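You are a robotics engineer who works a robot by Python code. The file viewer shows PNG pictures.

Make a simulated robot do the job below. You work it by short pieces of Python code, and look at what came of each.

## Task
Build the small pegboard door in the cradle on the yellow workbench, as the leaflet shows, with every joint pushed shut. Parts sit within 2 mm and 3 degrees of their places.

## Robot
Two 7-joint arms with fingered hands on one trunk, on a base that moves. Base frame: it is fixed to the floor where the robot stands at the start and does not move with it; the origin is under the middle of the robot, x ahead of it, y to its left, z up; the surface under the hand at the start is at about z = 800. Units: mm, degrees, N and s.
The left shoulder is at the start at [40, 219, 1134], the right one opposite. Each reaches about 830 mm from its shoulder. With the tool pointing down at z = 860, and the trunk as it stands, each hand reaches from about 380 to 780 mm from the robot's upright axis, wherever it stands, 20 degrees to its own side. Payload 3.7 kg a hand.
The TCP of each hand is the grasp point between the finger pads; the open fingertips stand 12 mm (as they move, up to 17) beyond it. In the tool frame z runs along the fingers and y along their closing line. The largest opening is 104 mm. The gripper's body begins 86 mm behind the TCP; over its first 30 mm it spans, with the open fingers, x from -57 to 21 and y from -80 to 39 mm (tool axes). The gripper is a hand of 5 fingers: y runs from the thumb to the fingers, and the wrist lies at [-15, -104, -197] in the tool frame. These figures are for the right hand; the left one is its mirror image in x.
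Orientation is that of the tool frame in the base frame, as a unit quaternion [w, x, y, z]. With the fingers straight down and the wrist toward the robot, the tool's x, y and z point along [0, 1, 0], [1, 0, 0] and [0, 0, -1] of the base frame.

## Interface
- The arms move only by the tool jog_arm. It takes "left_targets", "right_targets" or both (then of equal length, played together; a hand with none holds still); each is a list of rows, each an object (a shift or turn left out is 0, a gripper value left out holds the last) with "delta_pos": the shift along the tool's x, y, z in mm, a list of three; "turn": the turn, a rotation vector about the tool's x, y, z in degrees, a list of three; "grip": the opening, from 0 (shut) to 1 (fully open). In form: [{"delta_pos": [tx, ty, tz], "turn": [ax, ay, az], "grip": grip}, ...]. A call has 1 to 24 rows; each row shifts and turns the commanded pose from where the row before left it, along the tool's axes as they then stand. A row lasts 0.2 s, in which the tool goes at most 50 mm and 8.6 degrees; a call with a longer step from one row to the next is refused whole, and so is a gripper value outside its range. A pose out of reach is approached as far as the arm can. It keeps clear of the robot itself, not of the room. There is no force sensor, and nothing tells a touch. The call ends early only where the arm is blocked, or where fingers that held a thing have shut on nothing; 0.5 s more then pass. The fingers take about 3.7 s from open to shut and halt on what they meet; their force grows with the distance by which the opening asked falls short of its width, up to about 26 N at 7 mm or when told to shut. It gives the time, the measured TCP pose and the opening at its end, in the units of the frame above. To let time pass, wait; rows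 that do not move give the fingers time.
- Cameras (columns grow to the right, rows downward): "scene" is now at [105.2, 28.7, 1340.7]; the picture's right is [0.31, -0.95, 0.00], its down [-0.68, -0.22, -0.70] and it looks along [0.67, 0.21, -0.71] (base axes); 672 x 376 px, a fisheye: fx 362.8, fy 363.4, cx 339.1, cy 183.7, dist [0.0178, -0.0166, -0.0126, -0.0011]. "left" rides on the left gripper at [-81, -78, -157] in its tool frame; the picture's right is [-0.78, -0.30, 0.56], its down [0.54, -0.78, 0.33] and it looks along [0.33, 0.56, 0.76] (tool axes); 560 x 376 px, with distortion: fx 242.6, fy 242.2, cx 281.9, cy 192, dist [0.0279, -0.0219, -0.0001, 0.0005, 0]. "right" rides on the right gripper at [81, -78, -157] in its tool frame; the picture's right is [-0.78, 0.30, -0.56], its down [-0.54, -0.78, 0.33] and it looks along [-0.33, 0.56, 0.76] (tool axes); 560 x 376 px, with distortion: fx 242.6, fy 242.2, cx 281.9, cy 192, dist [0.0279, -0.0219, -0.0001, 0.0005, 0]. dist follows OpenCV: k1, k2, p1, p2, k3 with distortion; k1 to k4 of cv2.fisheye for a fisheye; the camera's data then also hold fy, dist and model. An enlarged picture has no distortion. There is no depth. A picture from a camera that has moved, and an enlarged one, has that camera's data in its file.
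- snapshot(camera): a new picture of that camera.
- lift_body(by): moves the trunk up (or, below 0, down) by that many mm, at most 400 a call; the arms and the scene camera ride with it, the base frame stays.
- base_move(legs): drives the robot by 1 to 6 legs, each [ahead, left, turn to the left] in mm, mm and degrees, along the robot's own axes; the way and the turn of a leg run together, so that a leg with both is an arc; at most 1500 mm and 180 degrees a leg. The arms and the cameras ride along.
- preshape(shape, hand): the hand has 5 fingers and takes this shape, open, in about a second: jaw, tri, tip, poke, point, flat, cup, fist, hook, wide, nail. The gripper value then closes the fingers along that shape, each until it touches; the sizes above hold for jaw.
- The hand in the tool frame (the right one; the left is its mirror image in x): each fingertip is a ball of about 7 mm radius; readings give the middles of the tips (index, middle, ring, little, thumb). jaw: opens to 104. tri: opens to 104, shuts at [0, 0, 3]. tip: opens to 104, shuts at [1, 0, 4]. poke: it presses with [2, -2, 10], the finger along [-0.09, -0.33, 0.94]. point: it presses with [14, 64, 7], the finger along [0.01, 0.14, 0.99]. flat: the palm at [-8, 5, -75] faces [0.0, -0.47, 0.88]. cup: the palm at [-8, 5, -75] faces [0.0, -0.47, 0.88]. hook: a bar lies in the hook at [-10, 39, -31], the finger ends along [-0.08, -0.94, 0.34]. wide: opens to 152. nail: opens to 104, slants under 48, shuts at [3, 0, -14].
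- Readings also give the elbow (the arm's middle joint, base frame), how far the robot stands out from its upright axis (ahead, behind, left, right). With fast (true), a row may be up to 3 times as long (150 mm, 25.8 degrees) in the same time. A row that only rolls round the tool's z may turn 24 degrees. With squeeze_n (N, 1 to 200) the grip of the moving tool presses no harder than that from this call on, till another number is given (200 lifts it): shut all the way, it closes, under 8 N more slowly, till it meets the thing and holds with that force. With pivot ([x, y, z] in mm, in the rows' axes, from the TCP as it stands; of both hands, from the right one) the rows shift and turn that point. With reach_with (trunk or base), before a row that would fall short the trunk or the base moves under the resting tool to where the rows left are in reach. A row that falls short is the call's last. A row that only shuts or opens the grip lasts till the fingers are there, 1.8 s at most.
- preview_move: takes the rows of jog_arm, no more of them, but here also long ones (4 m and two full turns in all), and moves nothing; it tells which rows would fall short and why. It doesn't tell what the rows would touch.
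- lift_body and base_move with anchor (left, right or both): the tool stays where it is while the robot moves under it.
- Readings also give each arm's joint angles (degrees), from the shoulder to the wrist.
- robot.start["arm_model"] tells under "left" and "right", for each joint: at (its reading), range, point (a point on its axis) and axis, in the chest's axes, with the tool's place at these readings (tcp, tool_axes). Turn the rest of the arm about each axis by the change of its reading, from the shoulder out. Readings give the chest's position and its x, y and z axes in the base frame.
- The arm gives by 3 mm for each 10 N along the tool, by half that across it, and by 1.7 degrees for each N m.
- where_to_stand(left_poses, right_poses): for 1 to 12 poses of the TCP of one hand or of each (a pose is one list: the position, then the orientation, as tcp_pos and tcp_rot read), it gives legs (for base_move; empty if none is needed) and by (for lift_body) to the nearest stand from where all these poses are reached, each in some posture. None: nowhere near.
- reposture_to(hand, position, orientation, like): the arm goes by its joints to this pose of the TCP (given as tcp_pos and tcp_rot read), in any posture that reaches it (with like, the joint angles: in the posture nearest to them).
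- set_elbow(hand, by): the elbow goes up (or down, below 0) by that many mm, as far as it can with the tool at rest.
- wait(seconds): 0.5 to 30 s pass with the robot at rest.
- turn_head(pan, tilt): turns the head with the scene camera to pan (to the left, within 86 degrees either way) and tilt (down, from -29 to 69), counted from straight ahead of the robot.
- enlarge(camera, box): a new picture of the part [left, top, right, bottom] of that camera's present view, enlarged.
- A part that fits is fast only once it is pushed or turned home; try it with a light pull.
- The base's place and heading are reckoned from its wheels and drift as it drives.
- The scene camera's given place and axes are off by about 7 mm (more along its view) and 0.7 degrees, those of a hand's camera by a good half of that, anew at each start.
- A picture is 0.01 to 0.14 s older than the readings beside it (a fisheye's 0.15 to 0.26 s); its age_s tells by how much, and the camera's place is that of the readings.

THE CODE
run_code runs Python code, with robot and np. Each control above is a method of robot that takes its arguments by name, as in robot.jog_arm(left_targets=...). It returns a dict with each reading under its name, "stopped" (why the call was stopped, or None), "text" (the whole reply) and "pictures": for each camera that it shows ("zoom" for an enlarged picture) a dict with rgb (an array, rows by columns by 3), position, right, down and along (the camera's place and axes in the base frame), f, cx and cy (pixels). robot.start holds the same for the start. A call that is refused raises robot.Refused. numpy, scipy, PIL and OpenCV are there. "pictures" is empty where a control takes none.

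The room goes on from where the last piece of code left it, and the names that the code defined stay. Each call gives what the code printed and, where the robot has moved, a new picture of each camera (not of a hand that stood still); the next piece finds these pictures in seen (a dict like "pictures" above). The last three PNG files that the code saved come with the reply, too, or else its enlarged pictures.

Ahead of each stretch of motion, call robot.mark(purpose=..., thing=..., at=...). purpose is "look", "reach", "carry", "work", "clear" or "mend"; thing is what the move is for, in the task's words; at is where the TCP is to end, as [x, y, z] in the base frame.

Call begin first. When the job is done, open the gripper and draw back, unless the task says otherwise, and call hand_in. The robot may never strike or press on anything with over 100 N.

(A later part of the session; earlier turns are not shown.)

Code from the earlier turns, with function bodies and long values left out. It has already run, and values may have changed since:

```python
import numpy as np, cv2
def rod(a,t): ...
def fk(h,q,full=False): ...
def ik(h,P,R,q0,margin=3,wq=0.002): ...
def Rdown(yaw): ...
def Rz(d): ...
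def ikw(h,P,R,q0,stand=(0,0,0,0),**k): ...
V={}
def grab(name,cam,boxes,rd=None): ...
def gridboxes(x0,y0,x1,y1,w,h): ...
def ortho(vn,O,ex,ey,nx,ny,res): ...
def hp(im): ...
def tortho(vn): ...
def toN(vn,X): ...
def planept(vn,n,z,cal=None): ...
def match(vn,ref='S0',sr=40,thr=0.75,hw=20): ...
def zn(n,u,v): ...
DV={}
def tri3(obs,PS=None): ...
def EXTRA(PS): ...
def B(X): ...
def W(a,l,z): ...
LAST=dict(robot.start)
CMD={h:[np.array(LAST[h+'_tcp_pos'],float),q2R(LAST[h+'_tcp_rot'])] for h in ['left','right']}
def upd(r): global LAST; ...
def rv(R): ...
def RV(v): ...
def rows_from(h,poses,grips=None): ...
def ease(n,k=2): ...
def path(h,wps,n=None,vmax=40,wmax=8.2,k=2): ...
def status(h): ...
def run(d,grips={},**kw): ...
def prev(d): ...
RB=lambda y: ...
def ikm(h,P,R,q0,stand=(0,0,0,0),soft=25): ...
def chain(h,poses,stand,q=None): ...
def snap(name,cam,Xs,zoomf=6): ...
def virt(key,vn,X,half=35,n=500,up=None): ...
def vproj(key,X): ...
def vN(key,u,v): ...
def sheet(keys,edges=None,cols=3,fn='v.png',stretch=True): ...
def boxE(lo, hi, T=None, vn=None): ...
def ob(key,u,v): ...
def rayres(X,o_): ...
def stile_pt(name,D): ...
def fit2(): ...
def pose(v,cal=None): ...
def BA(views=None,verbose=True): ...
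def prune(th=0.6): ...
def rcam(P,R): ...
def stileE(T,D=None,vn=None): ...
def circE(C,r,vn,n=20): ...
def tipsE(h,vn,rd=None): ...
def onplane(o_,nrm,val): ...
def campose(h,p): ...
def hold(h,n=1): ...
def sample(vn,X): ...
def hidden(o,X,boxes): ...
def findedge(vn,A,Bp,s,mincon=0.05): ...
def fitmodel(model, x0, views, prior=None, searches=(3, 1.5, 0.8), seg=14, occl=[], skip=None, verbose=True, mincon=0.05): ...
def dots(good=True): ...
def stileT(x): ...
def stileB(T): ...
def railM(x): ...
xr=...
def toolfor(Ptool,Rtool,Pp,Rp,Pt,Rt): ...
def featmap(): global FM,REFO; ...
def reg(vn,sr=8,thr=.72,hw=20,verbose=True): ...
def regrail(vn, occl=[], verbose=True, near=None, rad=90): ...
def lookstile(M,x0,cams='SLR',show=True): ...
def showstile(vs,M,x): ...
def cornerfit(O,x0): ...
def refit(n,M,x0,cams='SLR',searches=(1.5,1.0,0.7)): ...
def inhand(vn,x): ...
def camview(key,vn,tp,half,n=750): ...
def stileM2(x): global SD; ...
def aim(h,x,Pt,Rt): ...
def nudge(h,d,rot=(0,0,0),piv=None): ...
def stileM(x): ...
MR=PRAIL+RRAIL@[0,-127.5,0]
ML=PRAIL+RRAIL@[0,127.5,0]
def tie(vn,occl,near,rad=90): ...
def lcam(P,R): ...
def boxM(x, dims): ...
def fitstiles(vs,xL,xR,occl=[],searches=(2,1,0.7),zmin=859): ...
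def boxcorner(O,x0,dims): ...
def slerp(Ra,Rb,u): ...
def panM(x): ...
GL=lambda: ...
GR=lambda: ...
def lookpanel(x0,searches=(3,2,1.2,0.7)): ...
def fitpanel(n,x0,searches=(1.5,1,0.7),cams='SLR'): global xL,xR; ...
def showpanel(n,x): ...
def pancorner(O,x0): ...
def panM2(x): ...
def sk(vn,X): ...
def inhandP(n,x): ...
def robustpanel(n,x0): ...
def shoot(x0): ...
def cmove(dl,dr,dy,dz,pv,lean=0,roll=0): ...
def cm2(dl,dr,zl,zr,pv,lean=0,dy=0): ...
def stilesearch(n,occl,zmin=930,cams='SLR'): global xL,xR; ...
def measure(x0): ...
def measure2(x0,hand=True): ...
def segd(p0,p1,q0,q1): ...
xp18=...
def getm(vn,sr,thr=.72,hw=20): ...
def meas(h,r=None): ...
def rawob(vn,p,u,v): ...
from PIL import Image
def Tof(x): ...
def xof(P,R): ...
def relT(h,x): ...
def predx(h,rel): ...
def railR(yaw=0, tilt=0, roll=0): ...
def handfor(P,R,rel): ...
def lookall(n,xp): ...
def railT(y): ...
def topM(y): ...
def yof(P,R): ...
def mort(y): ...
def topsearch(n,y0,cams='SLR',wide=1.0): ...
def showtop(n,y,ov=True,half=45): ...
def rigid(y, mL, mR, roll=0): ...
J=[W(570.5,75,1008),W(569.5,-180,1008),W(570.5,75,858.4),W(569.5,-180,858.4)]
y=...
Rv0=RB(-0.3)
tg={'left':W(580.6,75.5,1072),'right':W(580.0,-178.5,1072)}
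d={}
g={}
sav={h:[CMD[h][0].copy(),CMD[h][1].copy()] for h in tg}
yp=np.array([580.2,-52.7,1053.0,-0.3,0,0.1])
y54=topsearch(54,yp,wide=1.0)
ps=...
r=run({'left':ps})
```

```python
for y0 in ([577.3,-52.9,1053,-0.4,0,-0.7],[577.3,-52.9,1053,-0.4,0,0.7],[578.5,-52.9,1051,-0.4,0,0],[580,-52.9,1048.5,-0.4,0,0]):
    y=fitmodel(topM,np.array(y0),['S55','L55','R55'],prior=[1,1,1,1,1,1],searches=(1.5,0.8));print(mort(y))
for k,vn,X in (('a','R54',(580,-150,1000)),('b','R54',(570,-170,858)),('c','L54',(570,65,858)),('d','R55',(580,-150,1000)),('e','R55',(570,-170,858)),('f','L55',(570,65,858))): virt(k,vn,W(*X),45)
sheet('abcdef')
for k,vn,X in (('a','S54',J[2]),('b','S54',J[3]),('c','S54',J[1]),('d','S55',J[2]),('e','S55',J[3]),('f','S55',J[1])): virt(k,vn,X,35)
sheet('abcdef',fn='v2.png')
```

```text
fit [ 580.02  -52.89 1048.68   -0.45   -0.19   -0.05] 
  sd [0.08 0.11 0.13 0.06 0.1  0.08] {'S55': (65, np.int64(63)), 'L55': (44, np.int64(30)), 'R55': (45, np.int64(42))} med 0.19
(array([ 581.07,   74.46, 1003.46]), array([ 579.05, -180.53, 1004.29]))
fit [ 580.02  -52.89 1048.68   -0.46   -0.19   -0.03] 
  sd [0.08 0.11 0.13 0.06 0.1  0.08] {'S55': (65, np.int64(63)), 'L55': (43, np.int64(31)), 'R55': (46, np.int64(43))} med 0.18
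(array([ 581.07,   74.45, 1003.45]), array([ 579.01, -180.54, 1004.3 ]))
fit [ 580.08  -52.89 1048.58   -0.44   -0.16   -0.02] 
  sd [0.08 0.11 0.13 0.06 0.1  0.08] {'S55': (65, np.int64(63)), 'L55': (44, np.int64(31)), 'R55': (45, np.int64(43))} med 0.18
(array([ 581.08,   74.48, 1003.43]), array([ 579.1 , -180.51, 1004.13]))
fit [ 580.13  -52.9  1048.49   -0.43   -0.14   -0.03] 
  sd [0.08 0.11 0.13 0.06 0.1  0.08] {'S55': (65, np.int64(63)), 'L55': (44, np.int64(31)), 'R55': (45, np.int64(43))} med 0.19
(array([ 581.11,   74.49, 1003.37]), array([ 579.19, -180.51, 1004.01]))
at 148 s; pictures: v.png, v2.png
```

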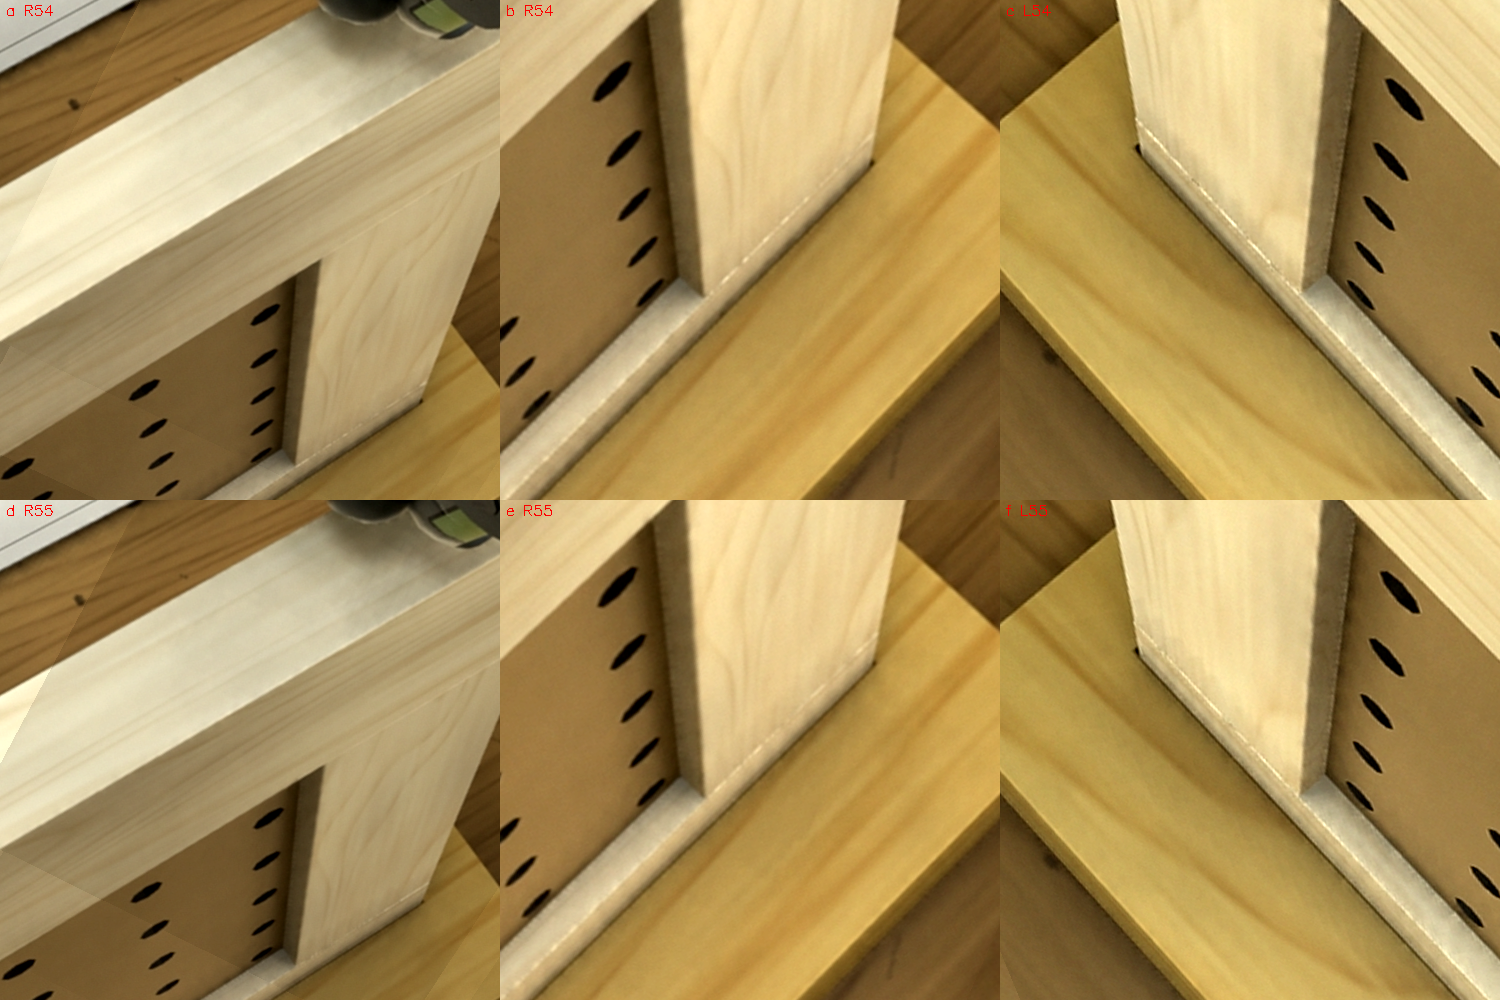

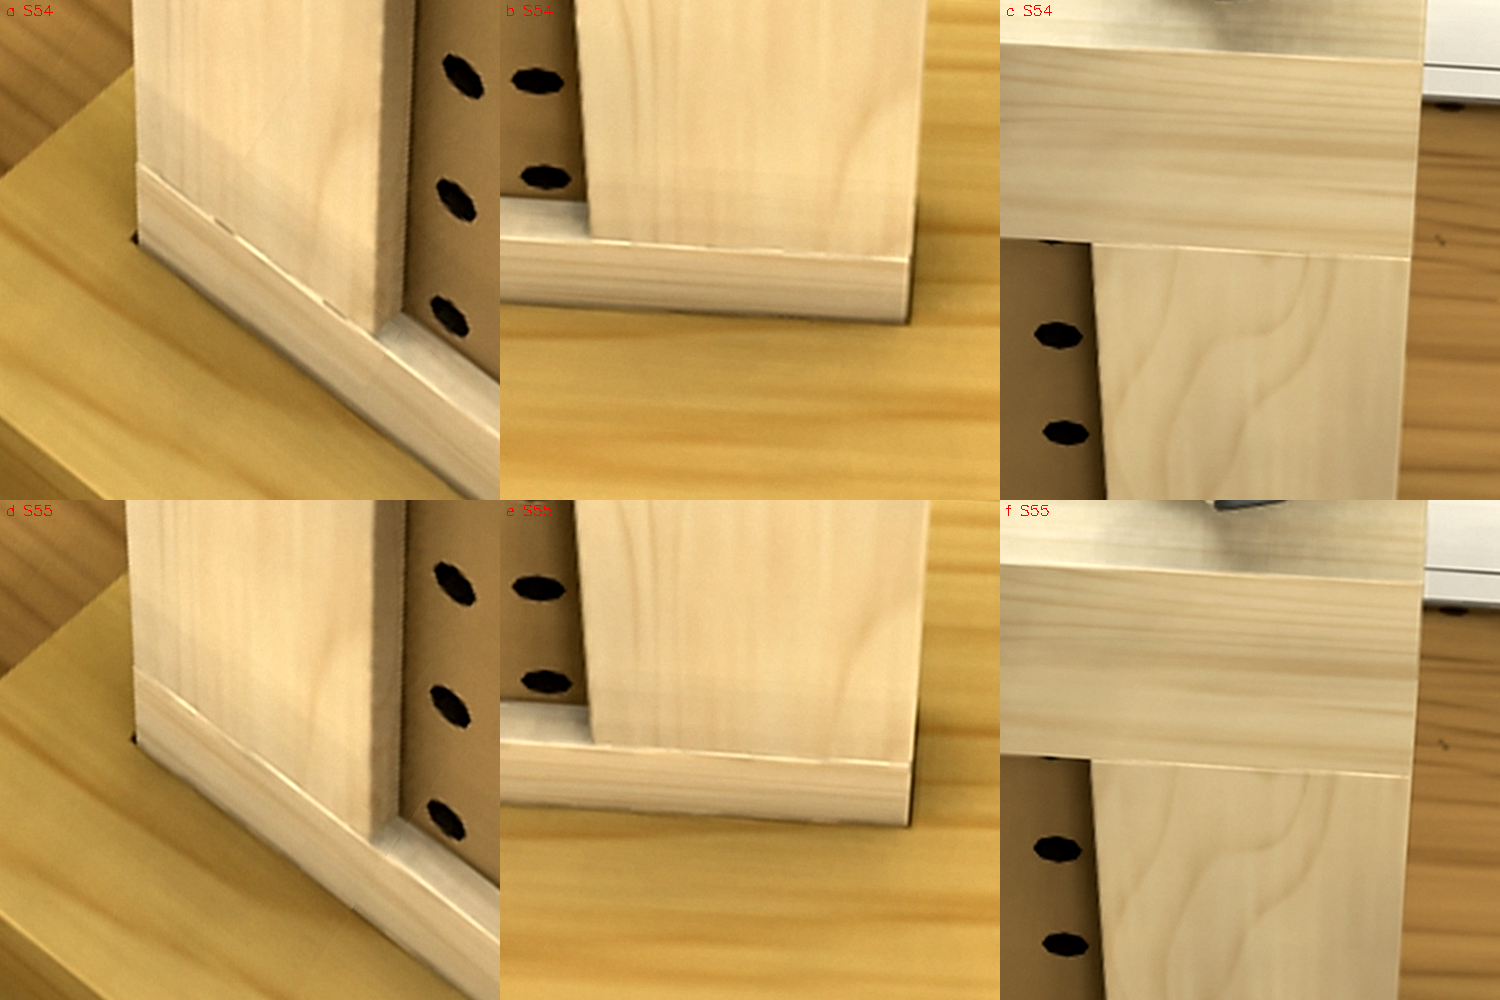

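```python
psL=[(W(a,l,z),Rv0) for a,l,z in ((579,75.5,1053),(580,75.5,1058),(580.8,75.5,1064),(580.5,76.5,1074),(574,84,1092),(558,104,1114),(540,130,1132),(528,148,1141),(524,154,1144))]
psR=[(W(a,-178.8,z),Rv0) for a,z in ((579.8,1071.5),(579.5,1070),(579.2,1068),(579,1065),(578.8,1061.5),(578.5,1058),(578.3,1055),(578.1,1053),(578.1,1052.5))]
r=robot.preview_move(right_targets=rows_from('right',psR),left_targets=rows_from('left',psL))
assert 'every row is in reach' in r['text'],r['text']
robot.mark(purpose='work',thing='top rail',at=[float(x) for x in W(579,-180,1064)])
r=run({'left':psL,'right':psR},{'left':[None]*4+[0.5]*5})
print(LAST['right_fingertips'])
import io,contextlib
with contextlib.redirect_stdout(io.StringIO()): lookall(56,xof(*railT(y54)))
for c in 'SLR': reg(c+'56')
y56=topsearch(56,y54,wide=2)
virt('a','S56',W(580,-180,1035),50);virt('b','R56',W(580,-180,1035),50);virt('c','S56',J[2],35);virt('d','S56',J[1],35);virt('e','S56',J[3],35);virt('f','S56',J[0],35)
sheet('abcdef')
```

```text
left t 150.5 bench [ 525.59  153.94 1145.7 ] meas-cmd [ 1.59 -0.06  1.7 ] rot [ 0.04 -0.25  0.07] gap 52.8 q [130.6, 66.4, -115.4, 120.3, 86.6, -62.9, 39.8] chest [221.4, -138.5, 1234.2]
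right t 150.5 bench [ 579.67 -178.12 1061.6 ] meas-cmd [1.57 0.68 9.1 ] rot [ 0.68 -0.78  0.07] gap 0.0 q [113.0, 29.4, -108.1, 128.6, -113.2, 87.8, -63.5] chest [221.4, -138.5, 1234.2]
[[8.1, 0.5, 2.7], [-8.6, 0.6, 2.4], [-25.3, -5.1, -65.6], [-36.5, -5.2, -70.1], [0.0, -2.0, 0.8]]
S56 126 feat [ 0.01  0.97 -0.32  0.06  0.01 -0.02] med 0.09
L56 93 feat [ 0.36 -0.03 -0.35 -0.11  0.1   0.01] med 0.08
R56 33 feat [ 0.74 -0.12 -0.05 -0.    0.01  0.06] med 0.1
fit [ 579.19  -52.47 1052.37   -0.49   -0.1    -0.21] 
  sd [0.08 0.1  0.12 0.05 0.08 0.07] {'S56': (71, np.int64(64)), 'L56': (45, np.int64(45)), 'R56': (47, np.int64(44))} med 0.09
mortise mouths L,R [ 580.45   74.94 1007.35] [ 578.25 -180.05 1007.8 ]
at 151 s; pictures: scene, right, left, v.png
```

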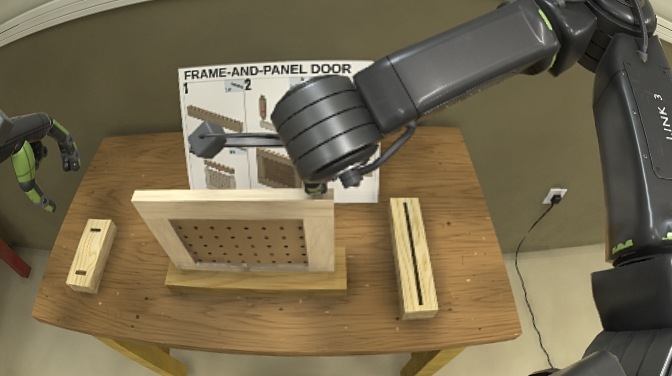

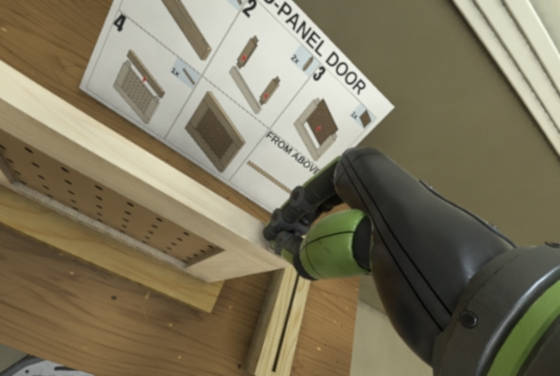

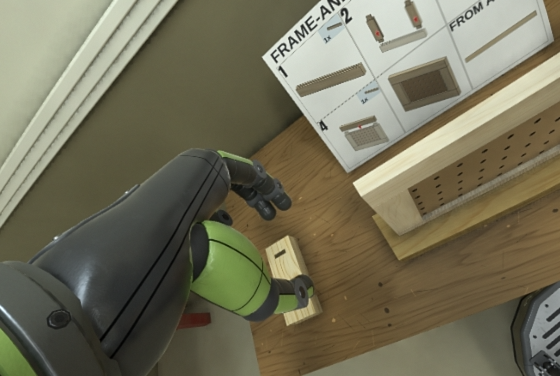

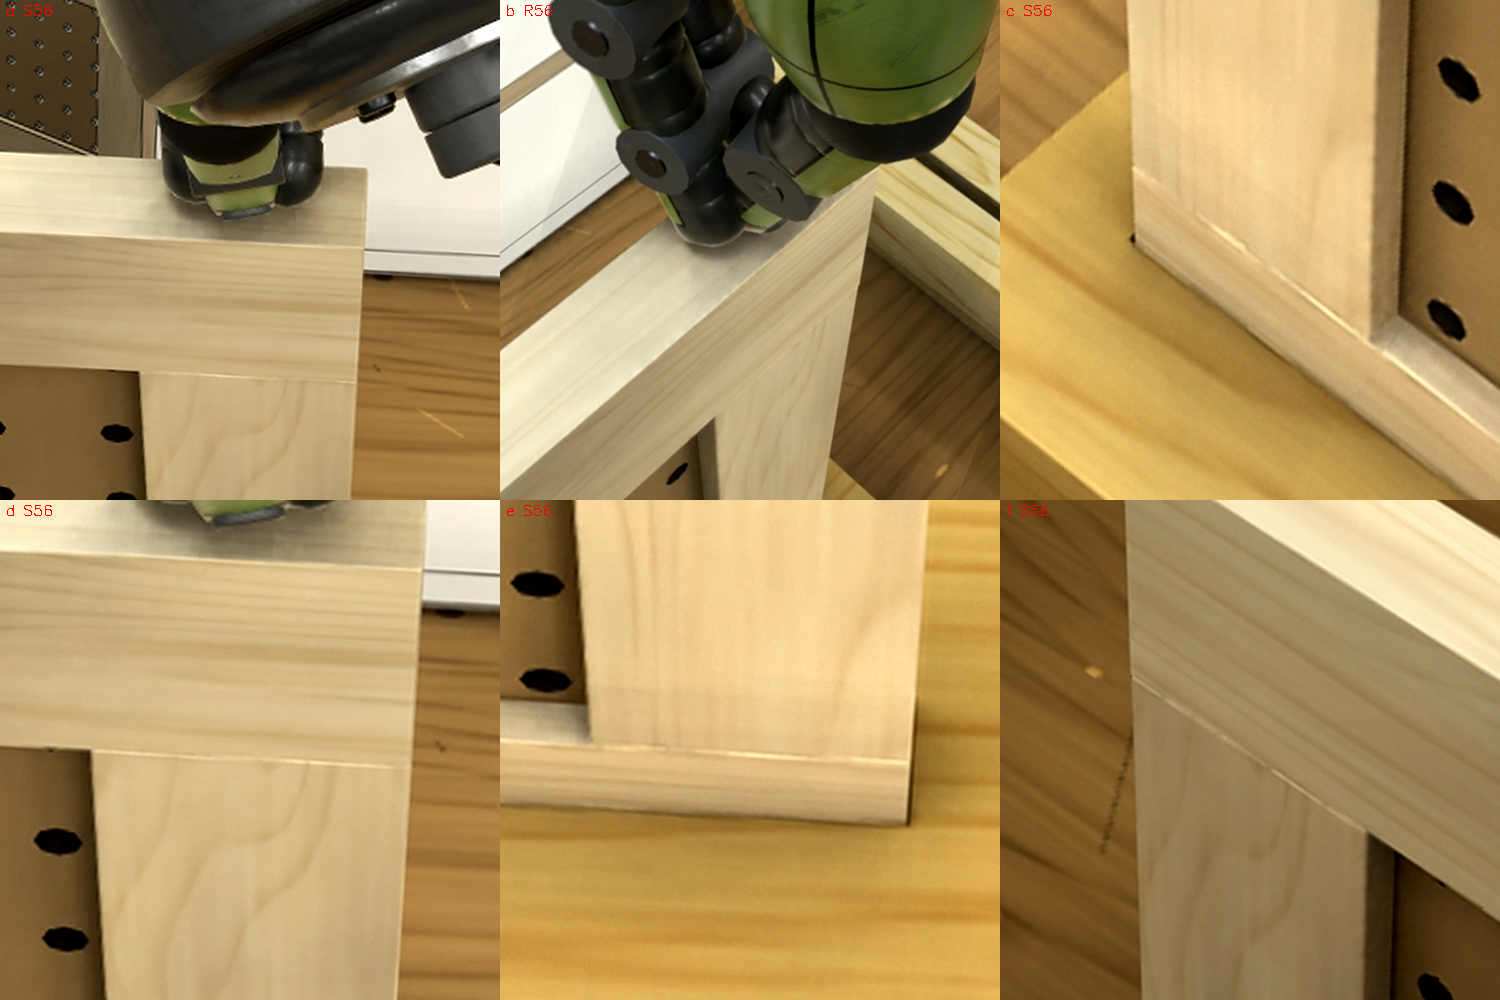

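```python
psR=[(W(a,l,z),RB(y)) for a,l,z,y in ((578.3,-178.8,1055.5,-.3),(578.8,-178.8,1060,-.3),(579.1,-178.8,1066,-.3),(579,-180,1077,-.3),(575,-190,1096,-1.5),(565,-213,1117,-5),(552,-248,1133,-10),(540,-282,1141,-15),(533,-302,1144,-18.5),(530,-310,1145,-20))]
r=robot.preview_move(right_targets=rows_from('right',psR))
assert 'every row is in reach' in r['text'],r['text']
robot.mark(purpose='clear',thing='top rail',at=[float(x) for x in psR[-1][0]])
r=run({'right':psR,'left':hold('left',len(psR))},{'right':[None]*4+[1.0]*6,'left':[1.0]*10})
with contextlib.redirect_stdout(io.StringIO()): lookall(57,xof(*railT(y54)))
for c in 'SLR': reg(c+'57')
y57=topsearch(57,y54,wide=2)
stilesearch(57,topM(y57)[1]+panM(xp18)[1],zmin=860)
virt('a','S57',J[0],35);virt('b','S57',J[1],35);virt('c','S57',J[2],35);virt('d','S57',J[3],35)
sheet('abcd',cols=2)
Image.fromarray(robot.enlarge(camera='scene',box=[110,50,400,305])['pictures']['zoom']['rgb']).save('door.png')
```

```text
right t 153.5 bench [ 529.68 -310.09 1144.3 ] meas-cmd [-0.32 -0.09 -0.7 ] rot [ 0.05 -0.1   0.07] gap 102.4 q [129.2, 48.8, -100.6, 143.4, -89.5, 103.5, -55.8] chest [221.9, -136.7, 1234.7]
left t 153.5 bench [ 525.33  153.5  1145.3 ] meas-cmd [ 1.33 -0.5   1.3 ] rot [ 0.04 -0.25  0.07] gap 103.0 q [130.7, 66.7, -115.4, 120.7, 86.5, -63.0, 39.9] chest [221.9, -136.7, 1234.7]
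S57 127 feat [ 0.09  0.9  -0.22  0.06  0.01 -0.02] med 0.1
L57 94 feat [ 0.3  -0.02 -0.32 -0.11  0.11  0.01] med 0.08
R57 35 feat [ 0.02  0.12 -0.48  0.02  0.02 -0.15] med 0.08
fit [ 579.77  -52.47 1052.51   -0.54   -0.23   -0.17] 
  sd [0.1  0.09 0.14 0.05 0.09 0.08] {'S57': (71, np.int64(66)), 'L57': (45, np.int64(44)), 'R57': (20, np.int64(19))} med 0.09
mortise mouths L,R [ 581.09   74.84 1007.19] [ 578.7  -180.15 1008.23]
stile 60 [580.15  74.96 833.32  -0.03  -0.02   0.24] shoulder [ 580.07   75.04 1007.82]
stile 46 [ 578.2  -180.47  833.9     0.02   -0.15   -0.24] shoulder [ 577.74 -180.53 1008.4 ]
at 154 s; pictures: scene, right, left, v.png, door.png
```

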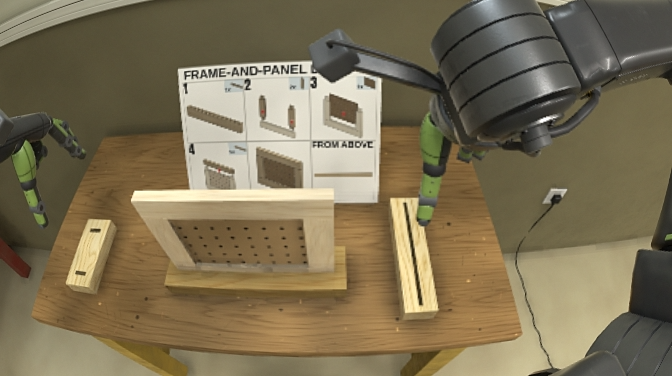

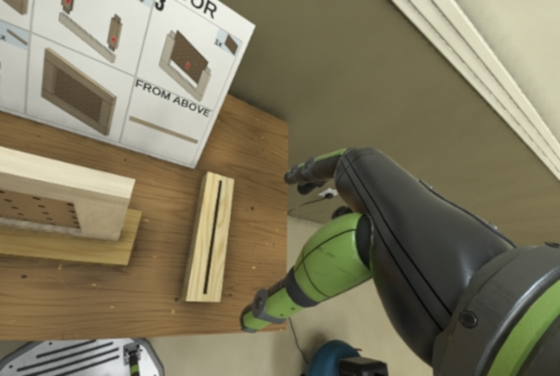

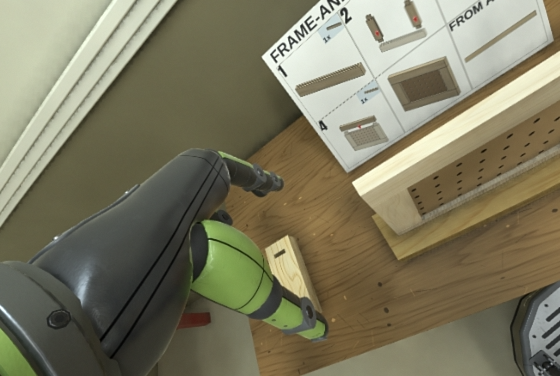

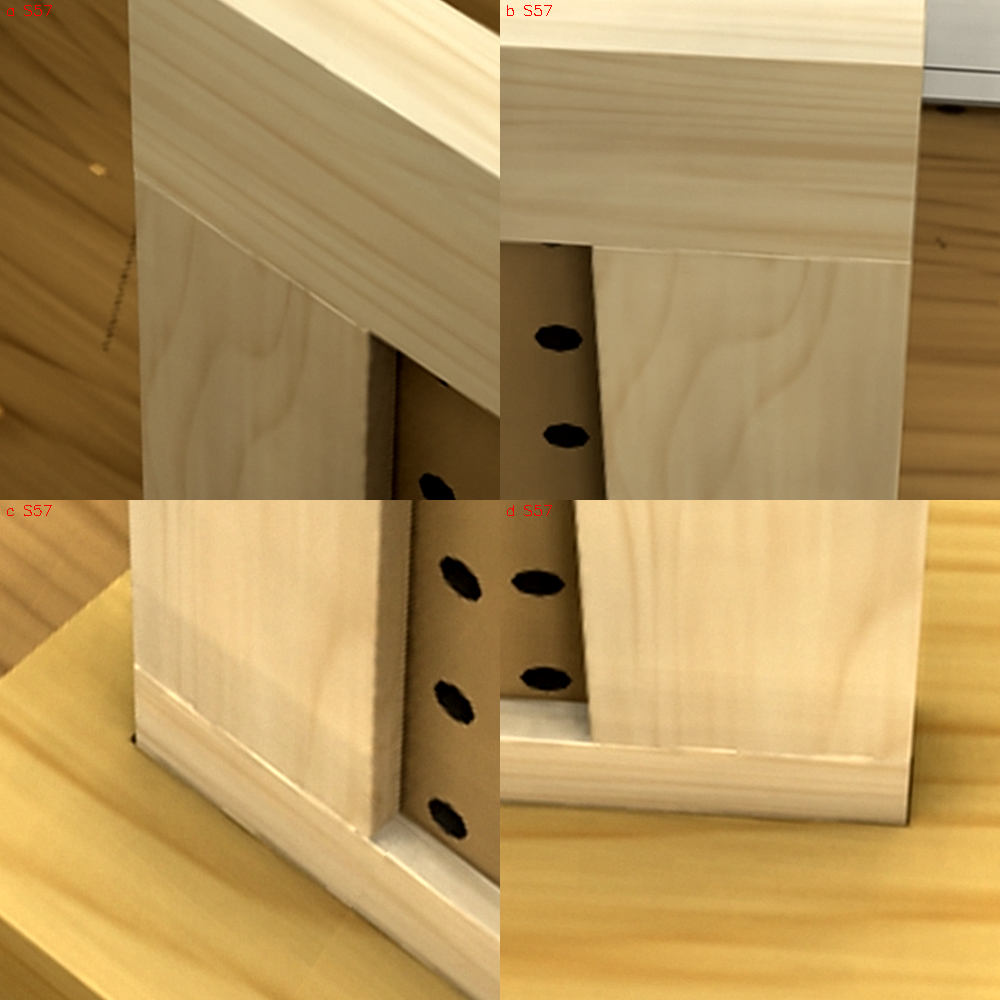

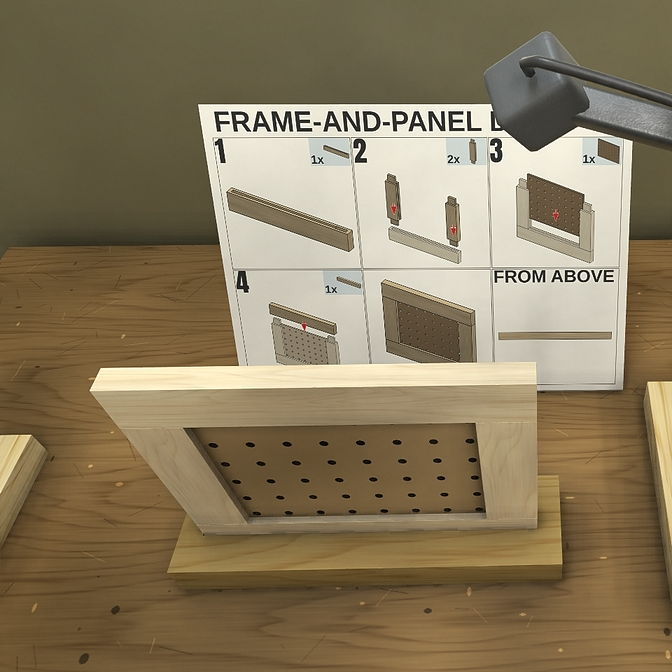

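Request:
hand_in()

```text
Handed in.
```

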